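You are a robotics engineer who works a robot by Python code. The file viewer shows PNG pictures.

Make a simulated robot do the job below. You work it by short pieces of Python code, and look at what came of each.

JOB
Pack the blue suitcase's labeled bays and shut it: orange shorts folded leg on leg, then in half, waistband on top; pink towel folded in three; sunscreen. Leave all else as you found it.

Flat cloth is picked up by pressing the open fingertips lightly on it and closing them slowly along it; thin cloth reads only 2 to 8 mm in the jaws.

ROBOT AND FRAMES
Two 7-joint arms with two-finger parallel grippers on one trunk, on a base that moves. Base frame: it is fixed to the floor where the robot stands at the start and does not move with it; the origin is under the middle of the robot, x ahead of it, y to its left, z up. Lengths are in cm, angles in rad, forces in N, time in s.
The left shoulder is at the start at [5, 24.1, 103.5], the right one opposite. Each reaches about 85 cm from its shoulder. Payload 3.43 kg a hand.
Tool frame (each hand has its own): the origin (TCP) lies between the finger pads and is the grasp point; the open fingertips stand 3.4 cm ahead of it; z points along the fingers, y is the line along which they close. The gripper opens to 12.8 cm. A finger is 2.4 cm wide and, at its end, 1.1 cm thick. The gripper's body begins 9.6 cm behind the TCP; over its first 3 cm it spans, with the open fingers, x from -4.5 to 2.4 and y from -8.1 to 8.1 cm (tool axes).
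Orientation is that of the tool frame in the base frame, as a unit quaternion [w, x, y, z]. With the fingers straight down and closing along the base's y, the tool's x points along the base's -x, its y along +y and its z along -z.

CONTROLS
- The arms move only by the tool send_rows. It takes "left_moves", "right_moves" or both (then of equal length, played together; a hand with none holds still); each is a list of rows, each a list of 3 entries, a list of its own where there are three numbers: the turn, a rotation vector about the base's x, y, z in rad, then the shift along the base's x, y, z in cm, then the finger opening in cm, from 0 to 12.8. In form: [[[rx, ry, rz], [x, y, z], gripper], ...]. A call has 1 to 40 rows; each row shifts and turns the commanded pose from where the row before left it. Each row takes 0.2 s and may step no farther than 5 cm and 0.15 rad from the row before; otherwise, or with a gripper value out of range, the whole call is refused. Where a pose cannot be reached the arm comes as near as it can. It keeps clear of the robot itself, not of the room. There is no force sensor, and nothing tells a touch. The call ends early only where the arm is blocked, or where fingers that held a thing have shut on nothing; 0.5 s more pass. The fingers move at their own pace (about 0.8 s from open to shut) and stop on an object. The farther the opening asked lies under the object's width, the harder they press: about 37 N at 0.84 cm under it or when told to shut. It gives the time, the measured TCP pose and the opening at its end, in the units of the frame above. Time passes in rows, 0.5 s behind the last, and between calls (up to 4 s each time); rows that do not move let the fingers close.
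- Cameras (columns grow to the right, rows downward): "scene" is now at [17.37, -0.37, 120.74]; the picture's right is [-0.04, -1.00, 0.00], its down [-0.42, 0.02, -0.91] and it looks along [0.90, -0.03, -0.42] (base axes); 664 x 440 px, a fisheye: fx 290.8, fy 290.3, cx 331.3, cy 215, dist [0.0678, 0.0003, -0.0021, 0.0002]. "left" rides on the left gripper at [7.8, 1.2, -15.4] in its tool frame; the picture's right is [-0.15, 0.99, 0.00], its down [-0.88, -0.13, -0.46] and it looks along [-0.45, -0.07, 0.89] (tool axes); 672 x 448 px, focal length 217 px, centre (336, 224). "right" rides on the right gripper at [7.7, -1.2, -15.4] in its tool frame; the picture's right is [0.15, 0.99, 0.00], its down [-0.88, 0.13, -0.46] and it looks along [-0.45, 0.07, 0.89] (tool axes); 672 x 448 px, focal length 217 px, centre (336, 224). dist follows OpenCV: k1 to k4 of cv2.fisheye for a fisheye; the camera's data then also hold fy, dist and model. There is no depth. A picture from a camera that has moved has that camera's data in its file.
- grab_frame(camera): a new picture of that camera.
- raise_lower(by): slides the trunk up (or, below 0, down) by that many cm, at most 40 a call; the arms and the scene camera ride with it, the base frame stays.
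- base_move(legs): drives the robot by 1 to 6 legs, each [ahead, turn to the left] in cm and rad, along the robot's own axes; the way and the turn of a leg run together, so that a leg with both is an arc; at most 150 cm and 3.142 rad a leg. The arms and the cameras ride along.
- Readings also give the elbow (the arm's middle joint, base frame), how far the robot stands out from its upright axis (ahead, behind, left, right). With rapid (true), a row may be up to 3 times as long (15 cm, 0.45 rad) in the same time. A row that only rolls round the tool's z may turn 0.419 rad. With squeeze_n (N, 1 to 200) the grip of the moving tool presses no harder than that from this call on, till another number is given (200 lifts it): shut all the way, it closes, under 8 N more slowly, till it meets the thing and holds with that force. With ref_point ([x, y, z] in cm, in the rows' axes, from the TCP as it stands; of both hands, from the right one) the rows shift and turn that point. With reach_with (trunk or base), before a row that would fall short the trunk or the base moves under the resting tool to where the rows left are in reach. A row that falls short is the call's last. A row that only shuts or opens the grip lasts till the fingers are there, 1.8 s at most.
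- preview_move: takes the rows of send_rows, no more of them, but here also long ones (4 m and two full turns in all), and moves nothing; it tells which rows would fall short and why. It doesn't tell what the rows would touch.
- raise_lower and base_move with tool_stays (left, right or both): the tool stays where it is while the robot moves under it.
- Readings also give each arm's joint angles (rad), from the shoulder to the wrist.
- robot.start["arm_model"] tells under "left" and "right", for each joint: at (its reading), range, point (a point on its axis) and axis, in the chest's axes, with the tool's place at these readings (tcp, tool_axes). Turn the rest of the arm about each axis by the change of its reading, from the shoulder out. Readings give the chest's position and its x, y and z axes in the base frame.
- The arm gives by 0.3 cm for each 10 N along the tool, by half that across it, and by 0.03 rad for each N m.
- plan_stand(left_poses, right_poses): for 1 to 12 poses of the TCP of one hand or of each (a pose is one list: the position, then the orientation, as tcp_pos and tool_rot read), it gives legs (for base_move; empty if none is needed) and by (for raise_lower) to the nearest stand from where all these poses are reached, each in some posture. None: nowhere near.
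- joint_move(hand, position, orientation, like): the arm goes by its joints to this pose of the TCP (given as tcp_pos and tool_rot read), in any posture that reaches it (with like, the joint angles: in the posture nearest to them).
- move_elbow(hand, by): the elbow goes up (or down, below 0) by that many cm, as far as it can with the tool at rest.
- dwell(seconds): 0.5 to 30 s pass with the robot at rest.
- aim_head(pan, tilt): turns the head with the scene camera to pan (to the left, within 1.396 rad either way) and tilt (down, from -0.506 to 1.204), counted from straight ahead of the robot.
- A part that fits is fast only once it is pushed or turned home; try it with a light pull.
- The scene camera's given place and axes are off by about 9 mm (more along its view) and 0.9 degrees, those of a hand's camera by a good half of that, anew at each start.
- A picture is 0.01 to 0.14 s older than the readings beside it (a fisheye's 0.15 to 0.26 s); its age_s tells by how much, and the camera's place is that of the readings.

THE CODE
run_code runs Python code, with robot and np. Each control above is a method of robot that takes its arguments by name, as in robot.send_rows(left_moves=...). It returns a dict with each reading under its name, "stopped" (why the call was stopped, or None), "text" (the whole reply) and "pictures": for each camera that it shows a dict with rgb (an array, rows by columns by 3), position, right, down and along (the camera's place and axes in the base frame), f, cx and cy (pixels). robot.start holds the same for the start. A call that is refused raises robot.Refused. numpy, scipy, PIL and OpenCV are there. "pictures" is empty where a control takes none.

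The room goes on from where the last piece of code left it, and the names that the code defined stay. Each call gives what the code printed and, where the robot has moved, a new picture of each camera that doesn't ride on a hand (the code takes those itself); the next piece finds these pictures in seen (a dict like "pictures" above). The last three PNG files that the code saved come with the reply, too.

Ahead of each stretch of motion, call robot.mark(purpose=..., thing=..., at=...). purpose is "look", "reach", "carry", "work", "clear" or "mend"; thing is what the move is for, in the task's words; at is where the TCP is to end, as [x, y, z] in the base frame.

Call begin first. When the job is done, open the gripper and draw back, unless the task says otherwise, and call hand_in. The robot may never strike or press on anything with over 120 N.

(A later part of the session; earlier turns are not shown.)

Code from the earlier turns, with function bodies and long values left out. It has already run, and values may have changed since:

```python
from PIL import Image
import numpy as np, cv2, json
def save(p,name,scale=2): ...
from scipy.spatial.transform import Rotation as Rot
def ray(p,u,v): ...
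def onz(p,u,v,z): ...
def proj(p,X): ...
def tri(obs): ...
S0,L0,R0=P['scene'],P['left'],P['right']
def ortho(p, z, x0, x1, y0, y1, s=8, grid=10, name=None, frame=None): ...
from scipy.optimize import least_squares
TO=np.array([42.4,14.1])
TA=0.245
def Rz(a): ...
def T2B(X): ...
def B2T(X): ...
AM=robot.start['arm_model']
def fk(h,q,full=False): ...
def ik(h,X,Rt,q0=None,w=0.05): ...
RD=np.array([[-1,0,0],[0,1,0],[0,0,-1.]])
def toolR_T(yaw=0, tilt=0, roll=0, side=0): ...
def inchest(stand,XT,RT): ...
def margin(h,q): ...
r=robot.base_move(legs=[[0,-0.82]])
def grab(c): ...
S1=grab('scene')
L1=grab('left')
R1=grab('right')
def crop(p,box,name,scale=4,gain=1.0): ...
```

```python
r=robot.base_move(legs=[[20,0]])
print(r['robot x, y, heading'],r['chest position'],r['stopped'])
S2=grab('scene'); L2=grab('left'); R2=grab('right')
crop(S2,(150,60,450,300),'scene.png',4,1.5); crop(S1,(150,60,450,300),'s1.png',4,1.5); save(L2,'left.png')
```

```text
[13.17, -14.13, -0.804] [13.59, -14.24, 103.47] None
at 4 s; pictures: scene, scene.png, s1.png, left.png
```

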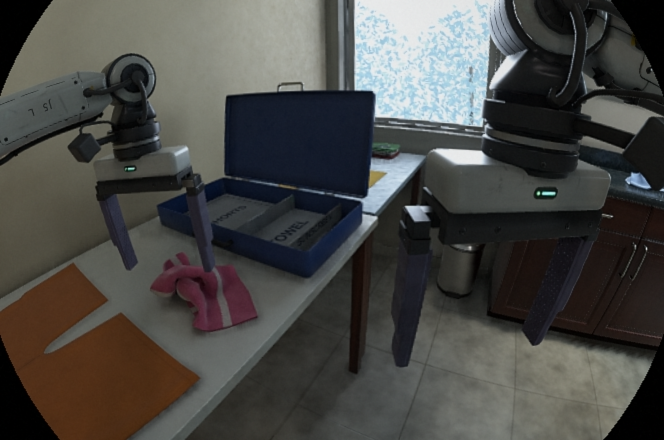

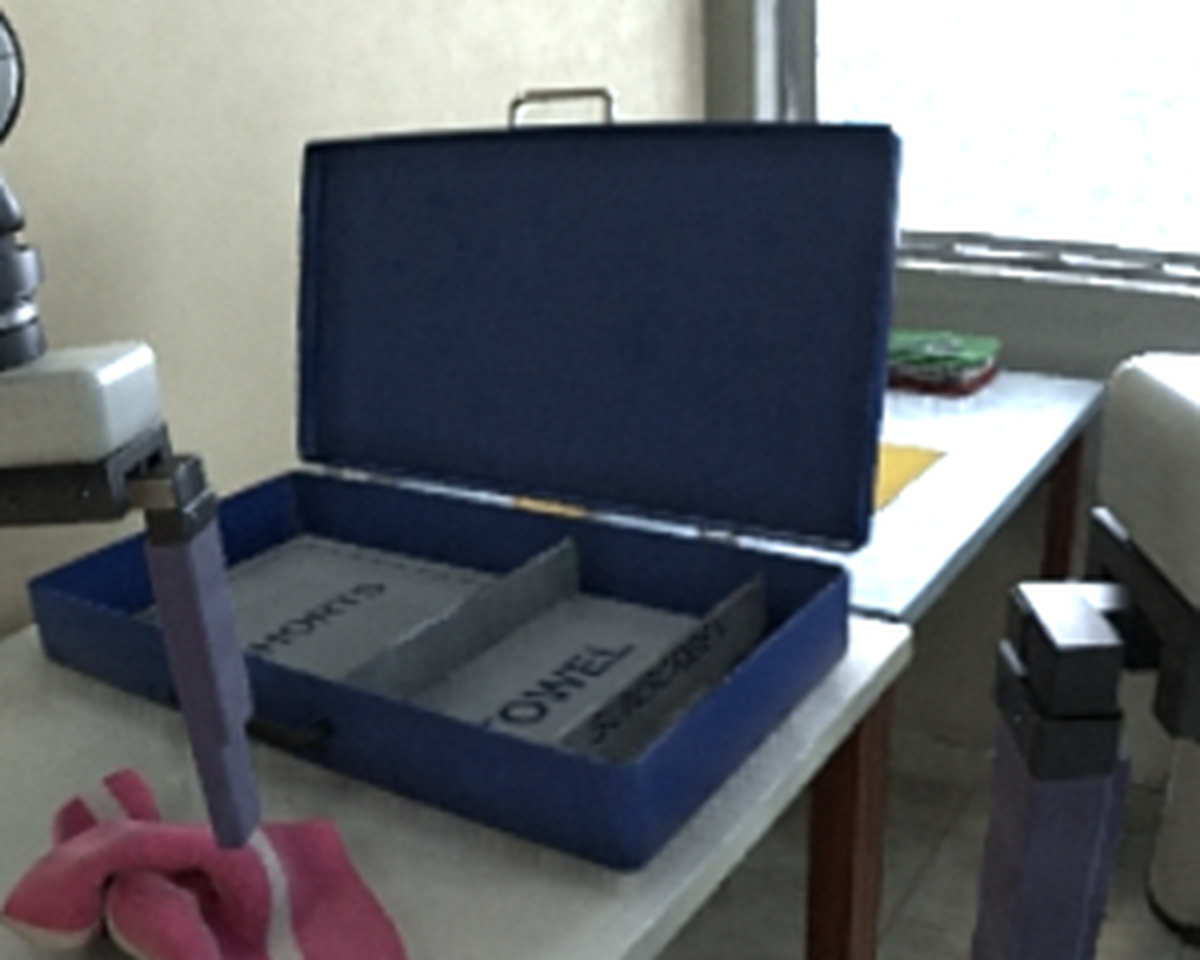

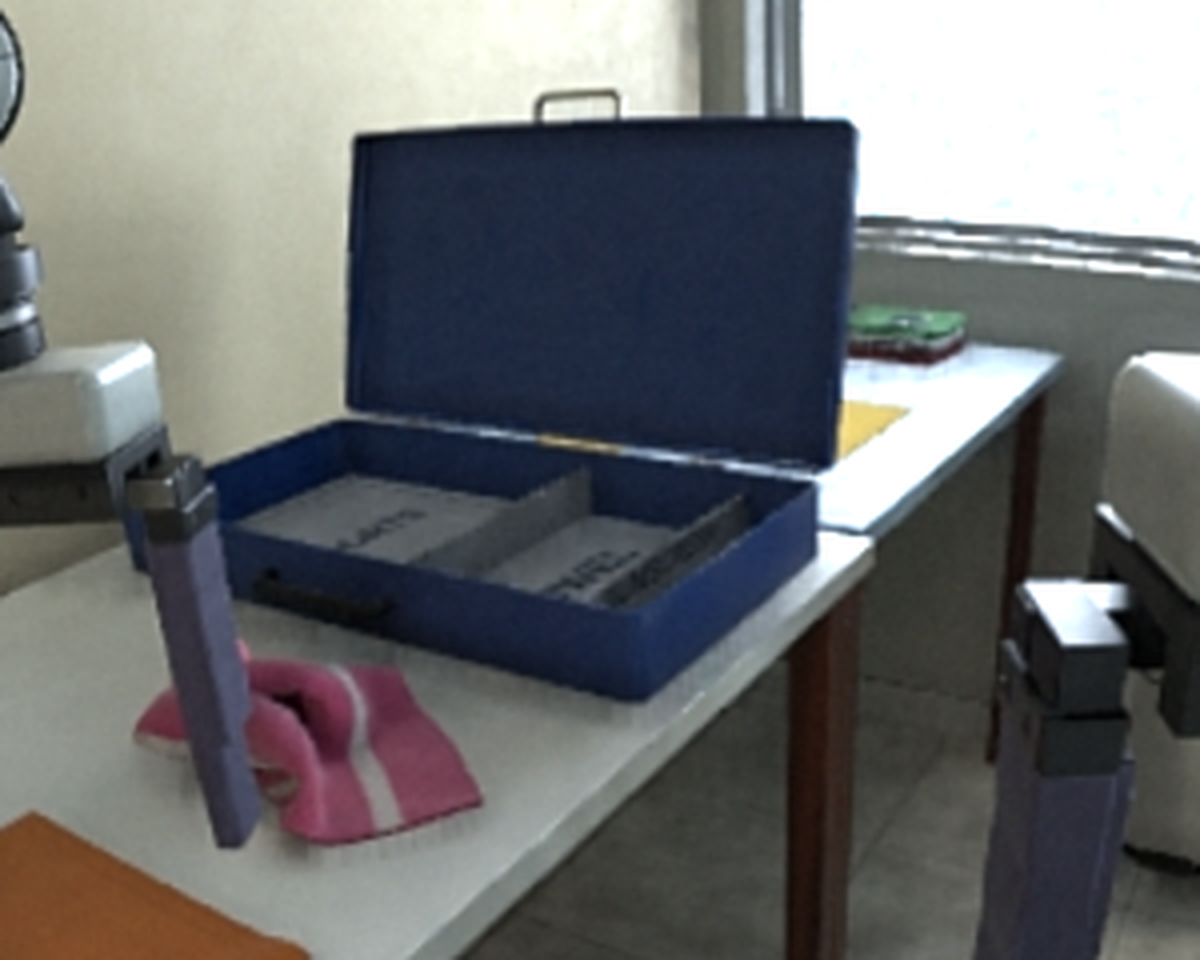

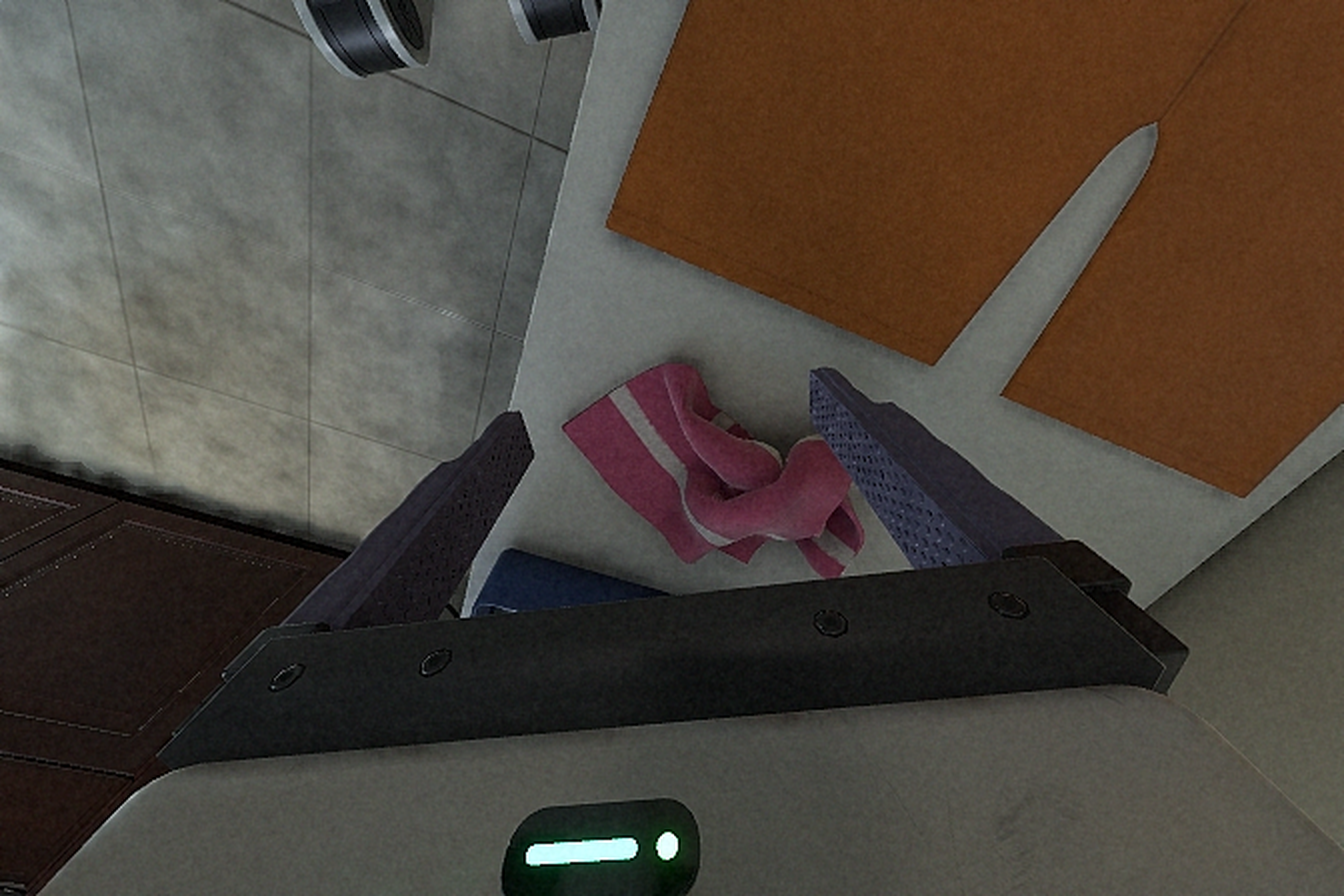

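```python
def orthoT(p,z,x0,x1,y0,y1,s=8,grid=10,name=None,gain=1.3):
    pp=dict(p); pp['rgb']=np.clip(p['rgb'].astype(float)*gain,0,255).astype(np.uint8)
    return ortho(pp,z,x0,x1,y0,y1,s,grid,name,frame=(TO,TA))
def triT(obs):
    X,e=tri(obs); return B2T(X).round(1),e
def c1(u,v): return (S1,150+u/4,60+v/4)
def c2(u,v): return (S2,150+u/4,60+v/4)
for n,a,b in [('near-left bottom',(640,700),(635,868)),('near-left top',(637,612),(633,763)),('near-right top',(817,481),(849,565)),('far-right top',(342,420),(297,472)),('lid top near',(853,122),(896,127)),('lid top far',(356,134),(307,143)),('handle near',(618,92),(610,91)),('handle far',(538,95),(513,95)),('div1 top right',(586,467),(572,538)),('div2 top right',(746,493),(762,574)),('table corner',(873,540),(911,627))]:
    print(n,triT([c1(*a),c2(*b)]))
print('crotch',triT([(L1,1075/2,401/2),(L2,1157/2,122/2)]))
print('hem near outer',triT([(L1,652/2,464/2),(L2,606/2,227/2),(L0,97/2,487/2)]))
print('towel corner',triT([(L1,610/2,591/2),(L2,562/2,427/2),(L0,1/2,543/2)]))
orthoT(L2,80.3,-10,80,-90,10,s=12,name='o1.png')
orthoT(S2,80.3,-10,80,-130,-20,s=10,name='o2.png');
orthoT(L1,80.3,-10,80,-90,10,s=12,name='o3.png');
```

```text
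near-left bottom (array([  2.5, -80. ,  80.5]), [0.07, 0.07])
near-left top (array([  2.9, -80.8,  87. ]), [0.14, 0.14])
near-right top (array([   1.8, -109.3,   88.4]), [0.02, 0.02])
far-right top (array([  65.1, -114.1,   85.4]), [0.18, 0.18])
lid top near (array([   1.2, -113.7,  119.3]), [0.02, 0.02])
lid top far (array([  63.8, -119.1,  118.7]), [0.15, 0.15])
handle near (array([  40. , -137.9,  122.2]), [0.08, 0.08])
handle far (array([  36.5, -117.6,  121.9]), [0.08, 0.08])
div1 top right (array([  26.7, -109.7,   86. ]), [0.06, 0.06])
div2 top right (array([   9.7, -111. ,   85.5]), [0.02, 0.02])
table corner (array([  -0.5, -118.1,   80.2]), [0.03, 0.03])
crotch (array([ 35.3, -29.9,  80.8]), [0.02, 0.02])
hem near outer (array([  3.9, -48.8,  81.2]), [0.19, 0.12, 0.28])
towel corner (array([  5. , -65.5,  80.6]), [0.11, 0.16, 0.17])
at 4 s; pictures: o1.png, o2.png, o3.png
```

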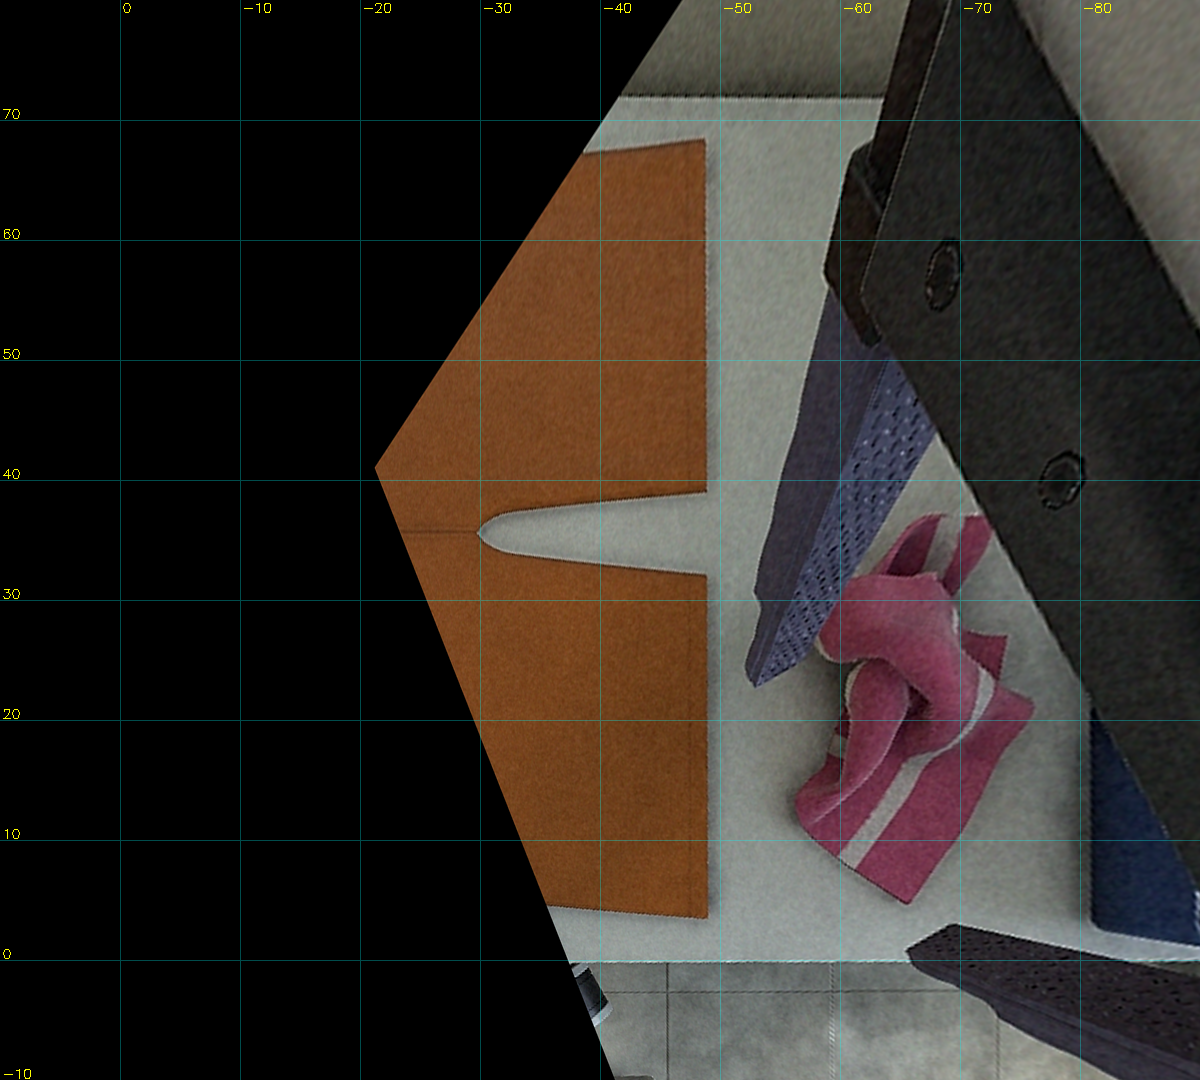

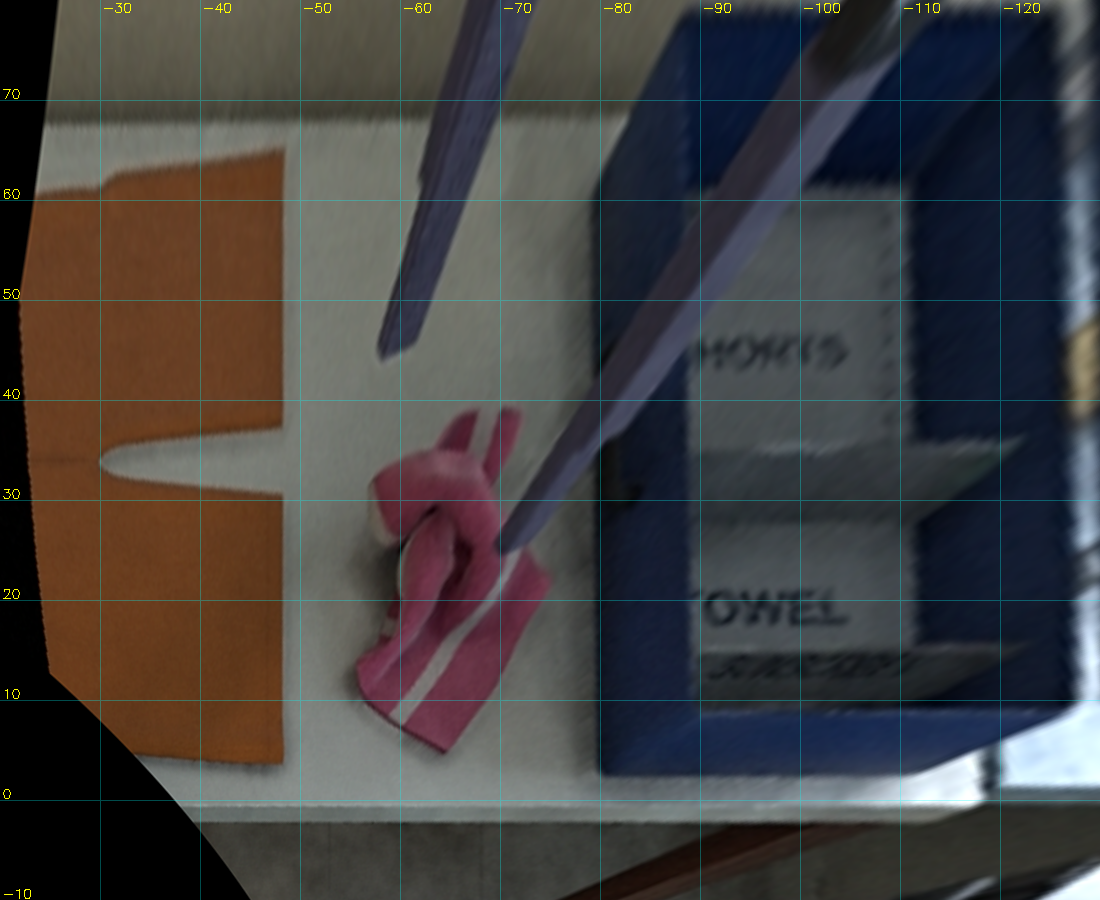

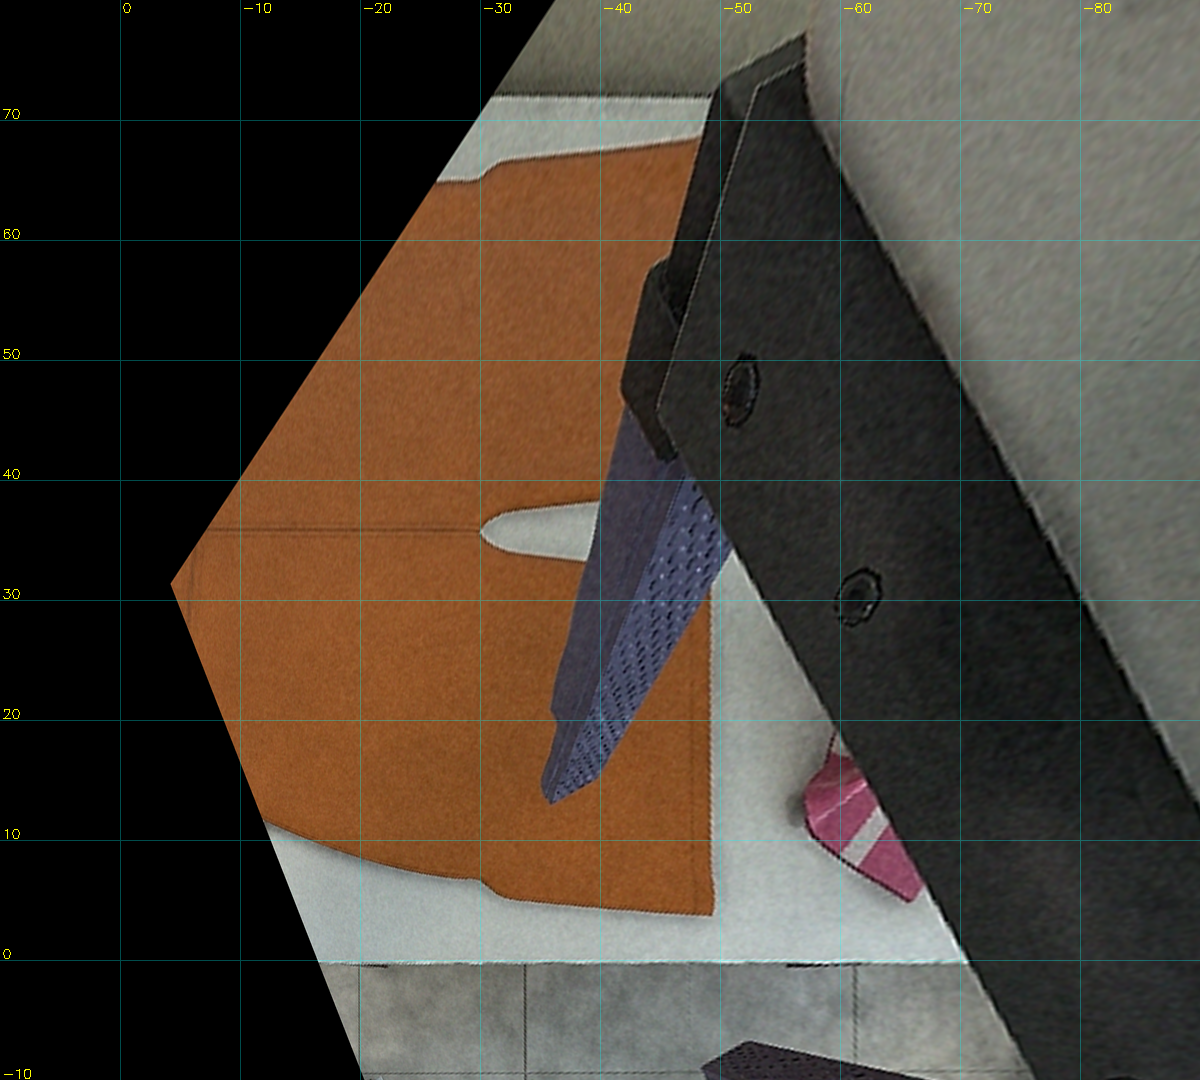

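```python
crop(L0,(250,190,370,310),'a.png',8,2.0)
crop(L2,(270,160,450,300),'b.png',7,1.6)
crop(S0,(220,200,340,340),'c.png',7,2.0)
```

```text
at 4 s; pictures: a.png, b.png, c.png
```

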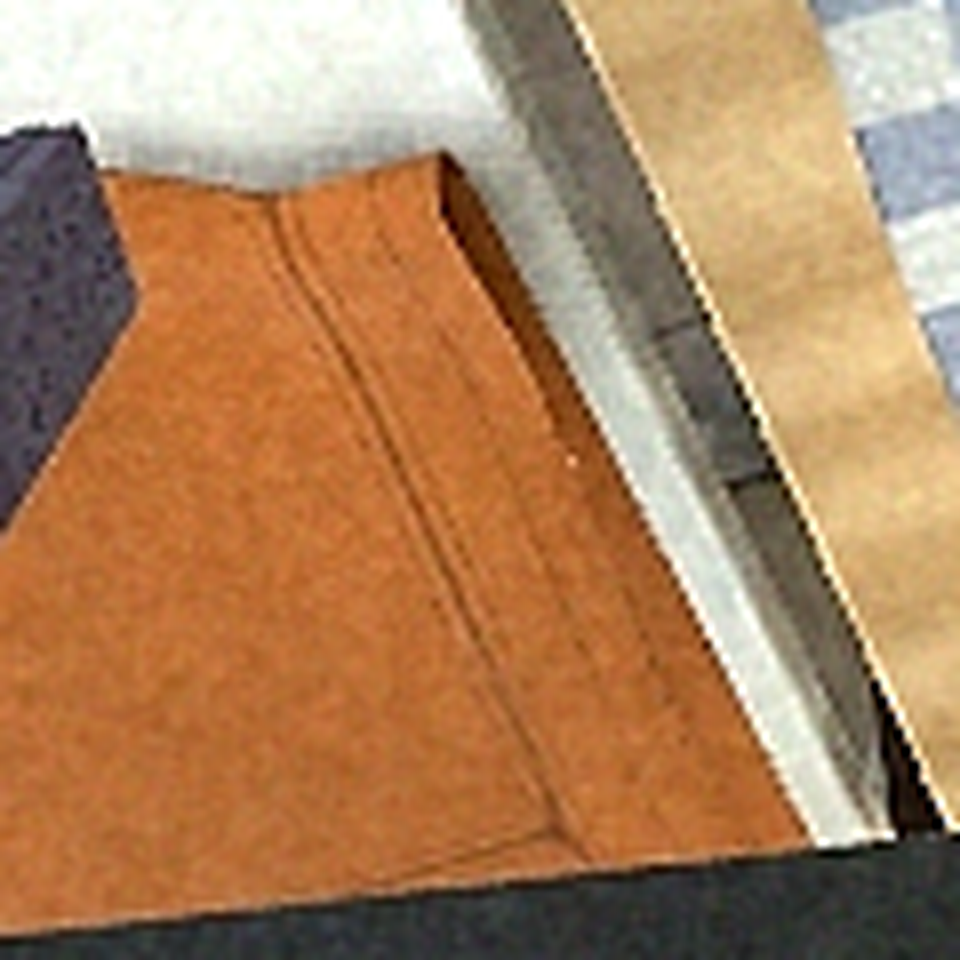

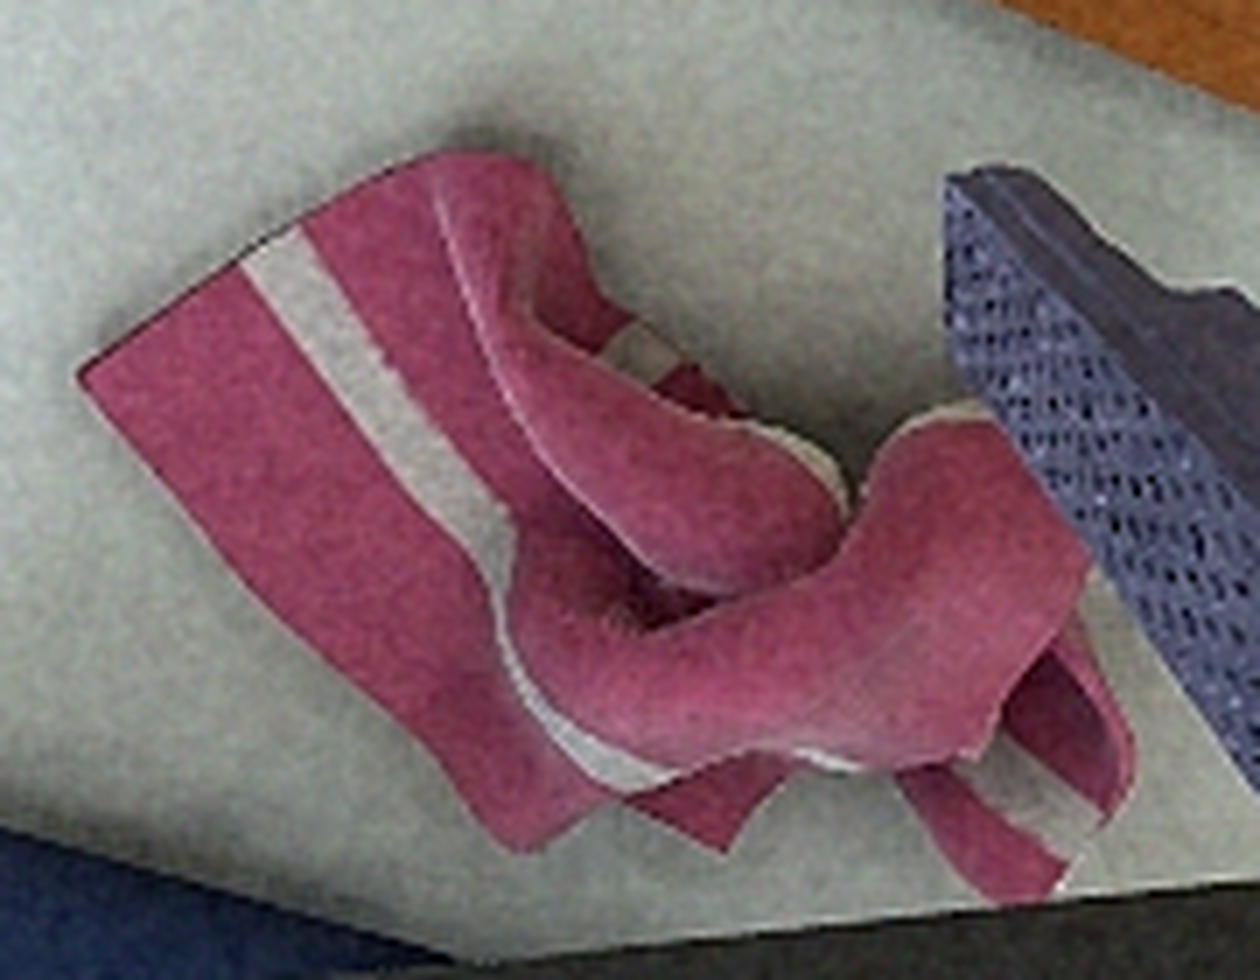

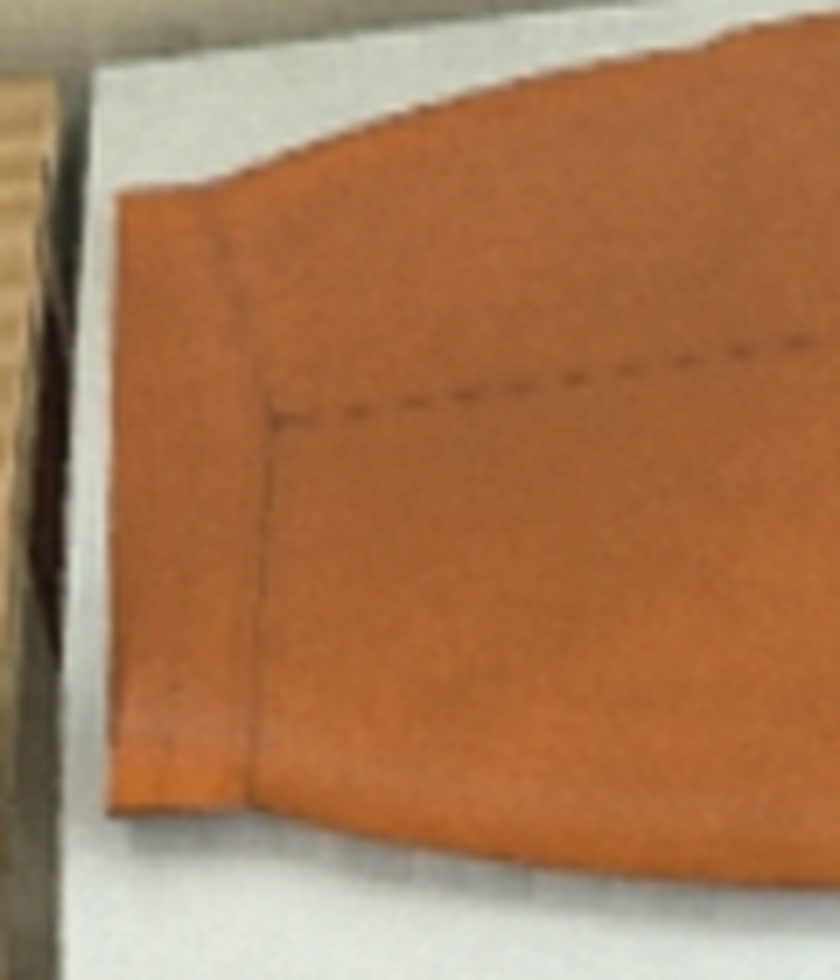

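```python
ROLL={'left':-np.pi/2,'right':np.pi/2}
for h in ROLL: print(h,(toolR_T(0,0,ROLL[h])@np.array([7.8,0,-15.4])).round(1))
def chk(stand,items):
    print(stand)
    for h,tip,RT in items:
        X=np.array(tip)-3.4*RT[:,2]
        x,r=inchest(stand,X,RT)
        best=None
        for d in (0,1.5,3):
            q0=np.array(AM[h]['at']); q0[6]+=d
            q,e,er=ik(h,x,r,q0)
            if best is None or e+30*er<best[1]+30*best[2]-0.01: best=(q,e,er)
        q,e,er=best
        print('  ',h,np.round(tip,1),q.round(2),round(e,2),round(er,3),round(margin(h,q),2))
chk((-28.4,-32.6,0.18,103.5),[('left',(18,-3.3,80),toolR_T(0,0,ROLL['left'])),('right',(6,-47,80),toolR_T(0,0,ROLL['right'])),
    ('left',(28,-3.3,93),toolR_T(0,0.15,ROLL['left'])),('right',(26,-47,102),toolR_T(0,0.2,ROLL['right']))])
chk((-19.5,-31,0.18,103.5),[('left',(52.5,-3.3,82),toolR_T(0,0.55,ROLL['left'])),('right',(64.5,-47,82),toolR_T(0,0.6,ROLL['right'])),
    ('left',(45,-3.3,90),toolR_T(0,0.4,ROLL['left'])),('right',(55,-47,95),toolR_T(0,0.45,ROLL['right'])),
    ('left',(45,-3,80),toolR_T(0,0.3,np.pi)),('left',(45,-46,82),toolR_T(0,0.45,np.pi)),('right',(45,-3,80),toolR_T(0,0.45,np.pi))])
```

```text
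left [-0.  -7.8 15.4]
right [-0.   7.8 15.4]
(-28.4, -32.6, 0.18, 103.5)
   left [18.  -3.3 80. ] [ 2.11  0.54 -2.27  1.56 -1.08  1.22 -0.99] 0.0 0.0 0.29
   right [  6 -47  80] [ 2.18  0.93 -2.09  2.37 -1.33  1.32 -0.08] 0.0 0.0 0.15
   left [28.  -3.3 93. ] [ 2.15  0.37 -2.14  1.08 -1.    1.42 -1.2 ] 0.0 0.0 0.42
   right [ 26 -47 102] [ 2.43  0.64 -2.04  1.48 -1.09  1.61 -0.68] 0.0 0.0 0.4
(-19.5, -31, 0.18, 103.5)
   left [52.5 -3.3 82. ] [ 1.79  0.24 -2.07  0.83 -1.32  0.89 -1.15] 0.0 0.0 0.5
   right [ 64.5 -47.   82. ] [ 1.71  0.29 -2.09  0.53 -1.34  0.9  -1.12] 0.0 0.0 0.47
   left [45.  -3.3 90. ] [ 2.05  0.33 -2.13  1.06 -1.16  1.12 -1.13] 0.0 0.0 0.44
   right [ 55 -47  95] [ 2.07  0.47 -2.06  0.94 -1.32  1.26 -0.98] 0.0 0.0 0.51
   left [45 -3 80] [ 1.95  0.21 -2.39  0.95 -0.91  0.98  0.33] 0.0 0.0 0.18
   left [ 45 -46  82] [ 1.61 -0.4  -1.57  0.78 -1.92  1.22  1.04] 5.2 0.127 0.0
   right [45 -3 80] [ 1.57 -0.4  -1.57  0.52 -1.98  1.26  1.14] 4.56 0.113 0.0
at 4 s; pictures: none, as the robot has not moved
```

```python
LOG=[]
def state():
    r=robot.grab_frame(camera='scene'); return r
def standT(r):
    c=B2T(r['chest position']); ax=np.array(r['chest axes'])
    return np.array([c[0],c[1],np.arctan2(ax[0][1],ax[0][0])-TA,c[2]])
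def qR(q): return Rot.from_quat([q[1],q[2],q[3],q[0]]).as_matrix()
def poseT(r,h):
    return B2T(r[h+'_tcp_pos']), Rz(-TA)@qR(r[h+'_tool_rot'])
def snap(tag):
    out={}
    for c in ('scene','left','right'):
        r=robot.grab_frame(camera=c); out[c]=r['pictures'][c]
    out['r']={k:v for k,v in r.items() if k!='pictures'}; out['tag']=tag; LOG.append(out); return out
def show(r):
    print('t',r['time'],'stopped',r['stopped'],'stand',standT(r).round(3))
    for h in ('left','right'):
        X,R=poseT(r,h); print(' ',h,'tcp',X.round(2),'tip',(X+3.4*R[:,2]).round(2),'z',R[:,2].round(3),'y',R[:,1].round(3),'w',r[h+'_width'],'q',np.round(r[h+'_joint angles'],2),'elb',B2T(r[h+'_elbow']).round(0))
LOG+= [dict(scene=S0,left=L0,right=R0,tag='0'),dict(scene=S1,left=L1,right=R1,tag='1'),dict(scene=S2,left=L2,right=R2,tag='2')]
robot.mark(purpose="reach",thing="orange shorts",at=T2B([18,-3.3,95]).round(1).tolist())
r=robot.base_move(legs=[[13.6,0],[0,1.225]])
show(r)
A=snap('stand1'); save(A['left'],'left.png'); save(A['right'],'right.png')
```

```text
t 8.9 stopped None stand [-28.074 -32.346   0.19  103.47 ]
  left tcp [1.8850e+01 7.0000e-02 1.0037e+02] tip [1.886e+01 7.000e-02 9.697e+01] z [ 0.002 -0.    -1.   ] y [-0.193  0.981 -0.   ] w 12.82 q [ 2.21  0.56 -1.97  1.27 -1.06  1.7  -2.5 ] elb [ -9.  11. 119.]
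  right tcp [  8.43 -39.94 102.75] tip [  8.44 -39.93  99.35] z [ 0.002  0.002 -1.   ] y [-0.189  0.982  0.002] w 12.82 q [ 2.34  0.67 -1.7   1.91 -0.89  1.71 -1.9 ] elb [  3. -69. 121.]
at 9 s; pictures: scene, left.png, right.png
```

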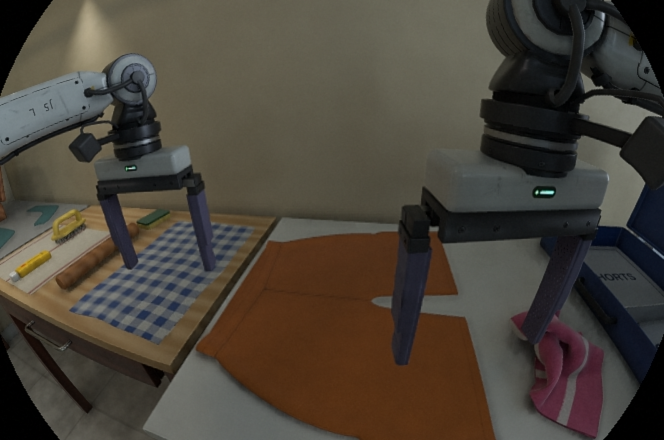

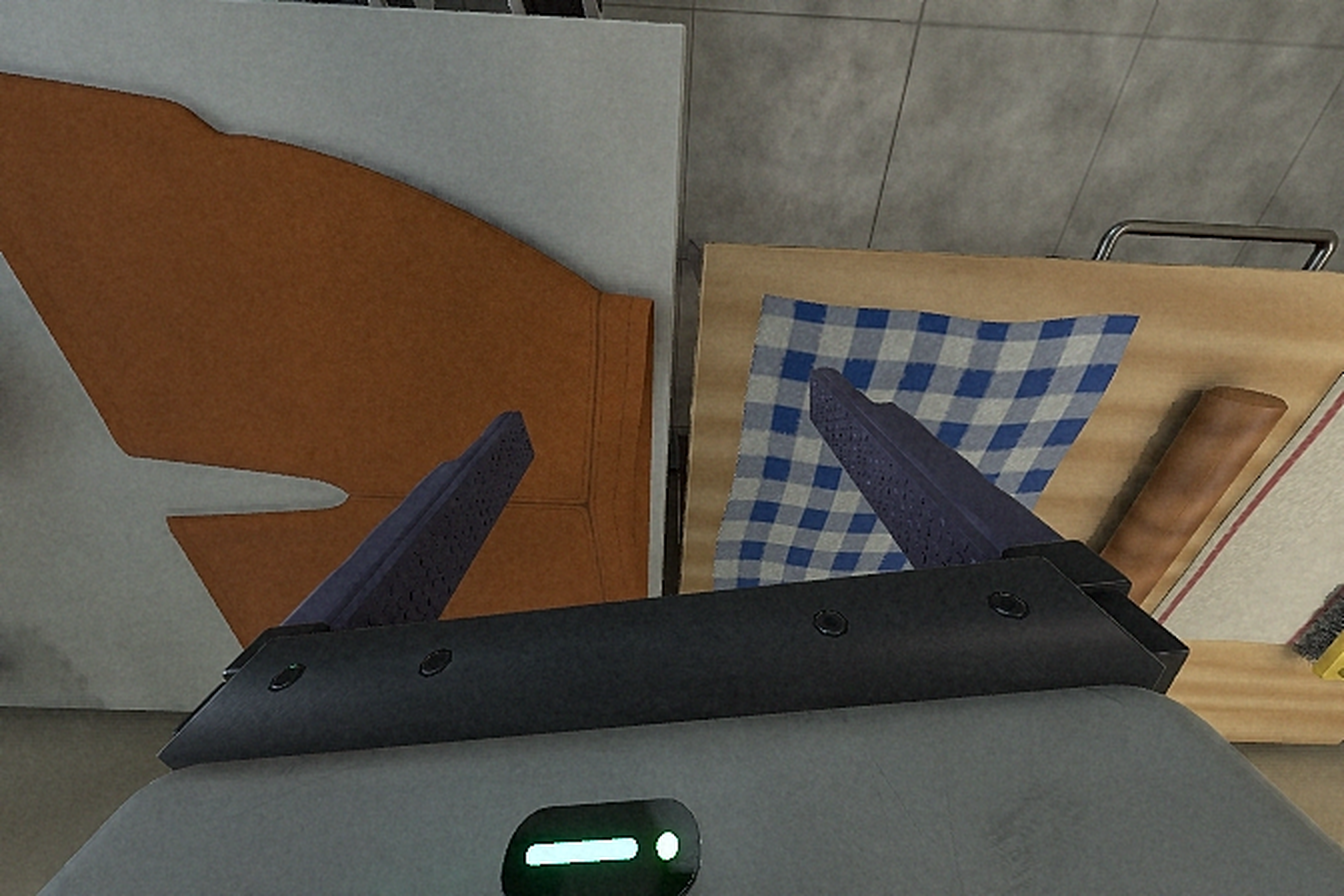

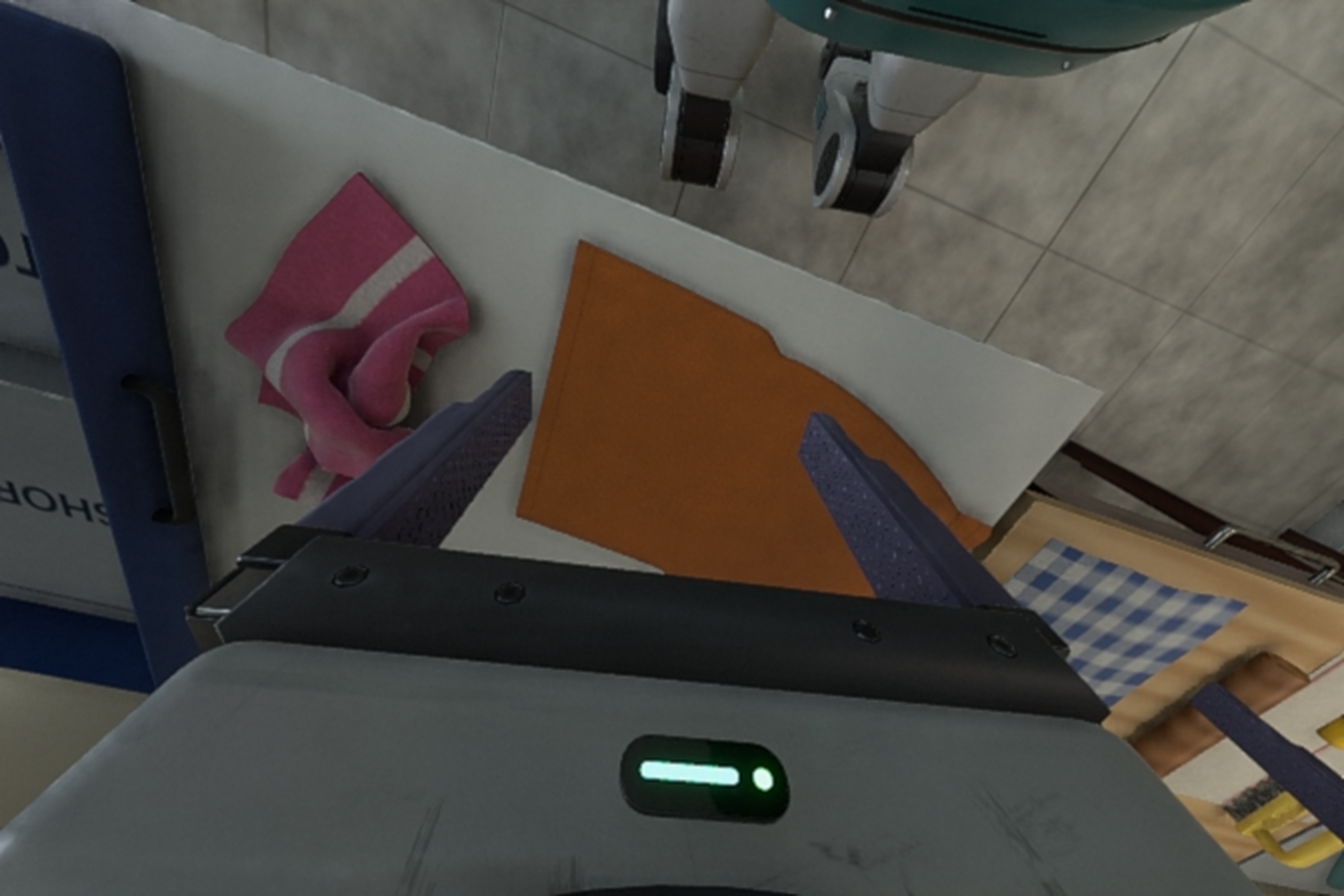

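```python
np.set_printoptions(suppress=True,precision=3)
crop(A['scene'],(0,180,180,330),'a.png',7,1.4)
print(B2T(onz(A['scene'],15,277,81)),B2T(onz(A['scene'],49,254,80)))
```

```text
[16.915 67.497 81.   ] [31.509 69.441 80.   ]
at 9 s; pictures: a.png
```

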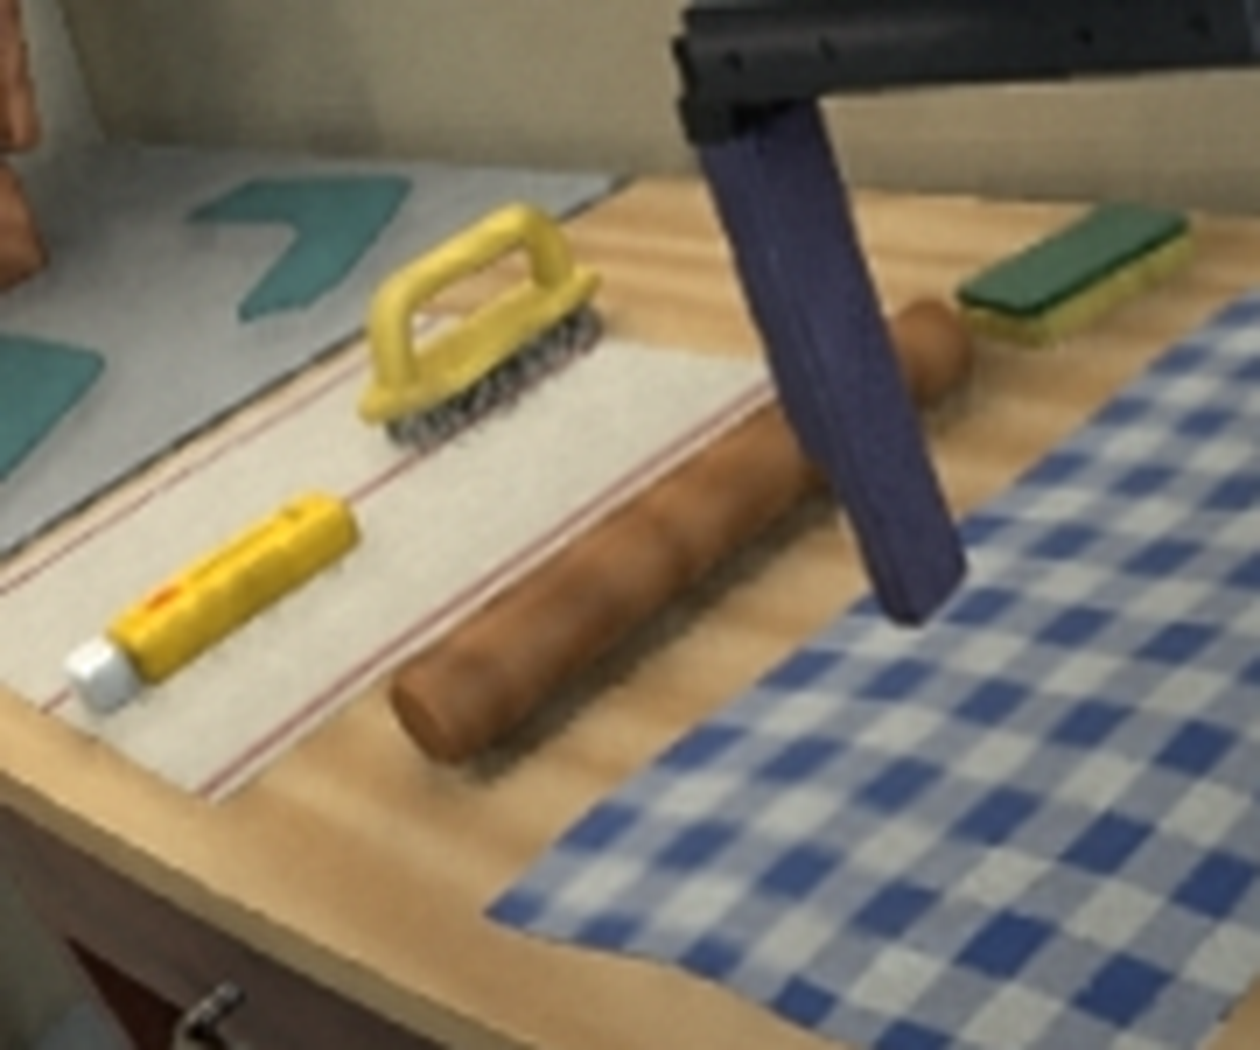

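```python
from scipy.interpolate import PchipInterpolator, CubicSpline
from scipy.spatial.transform import Slerp, RotationSpline
CMD={}; GRIP={'left':12.8,'right':12.8}
def sync(r=None,hands=('left','right')):
    r=r or state()
    for h in hands:
        X,R=poseT(r,h); CMD[h]=(X+3.4*R[:,2],R)
sync()
def dense(h,keys):
    # keys: (row index, tip xyz, R or None, grip or None); smooth path from the commanded pose
    t=[0]; X=[CMD[h][0]]; R=[CMD[h][1]]; G=[GRIP[h]]
    for k in keys:
        t.append(k[0]); X.append(X[-1] if k[1] is None else np.array(k[1],float)); R.append(R[-1] if k[2] is None else k[2]); G.append(G[-1] if k[3] is None else k[3])
    ts=np.arange(1,t[-1]+1)
    Xs=PchipInterpolator(t,np.array(X))(ts); Rs=Slerp(t,Rot.from_matrix(np.array(R)))(ts).as_matrix(); Gs=np.interp(ts,t,G)
    return [(Xs[i],Rs[i],Gs[i]) for i in range(len(ts))]
def torows(h,poses):
    X0,R0=CMD[h]; rows=[]
    for X,R,g in poses:
        d=Rz(TA)@((X-3.4*R[:,2])-(X0-3.4*R0[:,2])); w=Rz(TA)@Rot.from_matrix(R@R0.T).as_rotvec()
        rows.append([w.round(5).tolist(),d.round(4).tolist(),round(float(np.clip(g,0,12.8)),2)]); X0,R0=X,R
    return rows
def go(left=None,right=None,preview=False,raw=False,quiet=False,**kw):
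    ps={}
    for h,k in (('left',left),('right',right)):
        if k is not None: ps[h]=list(k) if raw else dense(h,k)
    n=max(len(p) for p in ps.values())
    for h in ps: ps[h]+= [ps[h][-1]]*(n-len(ps[h]))
    args={h+'_moves':torows(h,p) for h,p in ps.items()}
    mx={h:(round(max(np.linalg.norm(r[1]) for r in a),2),round(max(np.linalg.norm(r[0]) for r in a),3)) for h,a in args.items()}
    if preview:
        r=robot.preview_move(**args); print(n,'rows',mx,r['text']); return r
    r=robot.send_rows(**args,**kw)
    for h,p in ps.items(): CMD[h]=(p[-1][0],p[-1][1]); GRIP[h]=p[-1][2]
    if not quiet:
        show(r)
        for h in ps:
            X,R=poseT(r,h); print('  err',h,(X+3.4*R[:,2]-CMD[h][0]).round(2),Rot.from_matrix(R@CMD[h][1].T).as_rotvec().round(3))
    if r['stopped']: print('STOPPED',r['text']); 
    return r
def mark(p,thing,tipT): robot.mark(purpose=p,thing=thing,at=T2B(np.array(tipT,float)+[0,0,3.4]).round(1).tolist())
RL=toolR_T(0,0,ROLL['left']); RR=toolR_T(0,0,ROLL['right'])
kl=[(13,(18,-3.3,88),RL,5.5)]; kr=[(13,(6,-47,88),RR,5.5)]
go(kl,kr,preview=True)
mark('reach','orange shorts',(6,-47,88))
r=robot.aim_head(pan=-0.12,tilt=0.75)
r=go(kl,kr)
A=snap('pre1'); save(A['left'],'left.png'); save(A['right'],'right.png')
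```

```text
Traceback (most recent call last):
  File "code14", line 9, in <module>
    sync()
    ~~~~^^
  File "code14", line 8, in sync
    X,R=poseT(r,h); CMD[h]=(X+3.4*R[:,2],R)
        ~~~~~^^^^^
  File "code12", line 10, in poseT
    return B2T(r[h+'_tcp_pos']), Rz(-TA)@qR(r[h+'_tool_rot'])
               ~^^^^^^^^^^^^^^
KeyError: 'left_tcp_pos'
at 9 s; pictures: none, as the robot has not moved
```

```python
LAST=r
print(LAST.keys(), A['r'])
def sync(r=None,hands=('left','right')):
    global LAST
    if r is not None: LAST=r
    for h in hands:
        X,R=poseT(LAST,h); CMD[h]=(X+3.4*R[:,2],R)
sync()
def dense(h,keys):
    t=[0]; X=[CMD[h][0]]; R=[CMD[h][1]]; G=[GRIP[h]]
    for k in keys:
        t.append(k[0]); X.append(X[-1] if k[1] is None else np.array(k[1],float)); R.append(R[-1] if k[2] is None else k[2]); G.append(G[-1] if k[3] is None else k[3])
    ts=np.arange(1,t[-1]+1)
    Xs=PchipInterpolator(t,np.array(X))(ts); Rs=Slerp(t,Rot.from_matrix(np.array(R)))(ts).as_matrix(); Gs=np.interp(ts,t,G)
    return [(Xs[i],Rs[i],Gs[i]) for i in range(len(ts))]
def torows(h,poses):
    X0,R0=CMD[h]; rows=[]
    for X,R,g in poses:
        d=Rz(TA)@((X-3.4*R[:,2])-(X0-3.4*R0[:,2])); w=Rz(TA)@Rot.from_matrix(R@R0.T).as_rotvec()
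        rows.append([w.round(5).tolist(),d.round(4).tolist(),round(float(np.clip(g,0,12.8)),2)]); X0,R0=X,R
    return rows
def go(left=None,right=None,preview=False,raw=False,quiet=False,**kw):
    global LAST
    ps={}
    for h,k in (('left',left),('right',right)):
        if k is not None: ps[h]=list(k) if raw else dense(h,k)
    n=max(len(p) for p in ps.values())
    for h in ps: ps[h]+= [ps[h][-1]]*(n-len(ps[h]))
    args={h+'_moves':torows(h,p) for h,p in ps.items()}
    mx={h:(round(float(max(np.linalg.norm(r[1]) for r in a)),2),round(float(max(np.linalg.norm(r[0]) for r in a)),3)) for h,a in args.items()}
    if preview:
        r=robot.preview_move(**args); print(n,'rows',mx,r['text']); return r
    r=robot.send_rows(**args,**kw); LAST=r
    for h,p in ps.items(): CMD[h]=(p[-1][0],p[-1][1]); GRIP[h]=p[-1][2]
    if not quiet:
        show(r)
        for h in ps:
            X,R=poseT(r,h); print('  err',h,(X+3.4*R[:,2]-CMD[h][0]).round(2),Rot.from_matrix(R@CMD[h][1].T).as_rotvec().round(3))
    if r['stopped']: print('STOPPED',r['text']); 
    return r
def snap(tag):
    out={c:grab(c) for c in ('scene','left','right')}
    out['r']={k:v for k,v in LAST.items() if k!='pictures'}; out['tag']=tag; LOG.append(out); return out
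def mark(p,thing,tipT): robot.mark(purpose=p,thing=thing,at=T2B(np.array(tipT,float)+[0,0,3.4]).round(1).tolist())
RL=toolR_T(0,0,ROLL['left']); RR=toolR_T(0,0,ROLL['right'])
kl=[(13,(18,-3.3,88),RL,5.5)]; kr=[(13,(6,-47,88),RR,5.5)]
go(kl,kr,preview=True)
mark('reach','orange shorts',(6,-47,88))
r=robot.aim_head(pan=-0.12,tilt=0.75)
r=go(kl,kr)
A=snap('pre1'); save(A['left'],'left.png'); save(A['right'],'right.png')
```

```text
dict_keys(['stopped', 'text', 'time', 'left_tcp_pos', 'left_tool_rot', 'left_width', 'left_joint angles', 'left_elbow', 'right_tcp_pos', 'right_tool_rot', 'right_width', 'right_joint angles', 'right_elbow', 'trunk travel left (down, up)', 'robot x, y, heading', 'stands out', 'chest position', 'chest axes', 'head pan, tilt', 'pictures']) {'stopped': None, 'text': 'taken', 'taken': ''}
13 rows {'left_moves': (0.74, 0.106), 'right_moves': (1.05, 0.135)} every row is in reach
t 13.2 stopped None stand [-28.069 -32.327   0.191 103.41 ]
  left tcp [17.95 -3.3  91.35] tip [17.94 -3.3  87.95] z [-0.001  0.002 -1.   ] y [-1.    -0.004  0.001] w 5.47 q [ 2.22  0.53 -2.19  1.5  -1.    1.4  -1.02] elb [ -8.  11. 119.]
  right tcp [  6.03 -46.96  91.42] tip [  6.03 -46.96  88.02] z [ 0.002  0.001 -1.   ] y [ 1.    -0.001  0.002] w 5.51 q [ 2.51  0.92 -2.14  2.31 -1.03  1.4  -0.2 ] elb [ -2. -76. 119.]
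  err left [-0.06  0.   -0.05] [0.002 0.001 0.004]
  err right [0.03 0.04 0.02] [ 0.001 -0.002 -0.001]
at 13 s; pictures: scene, left.png, right.png
```

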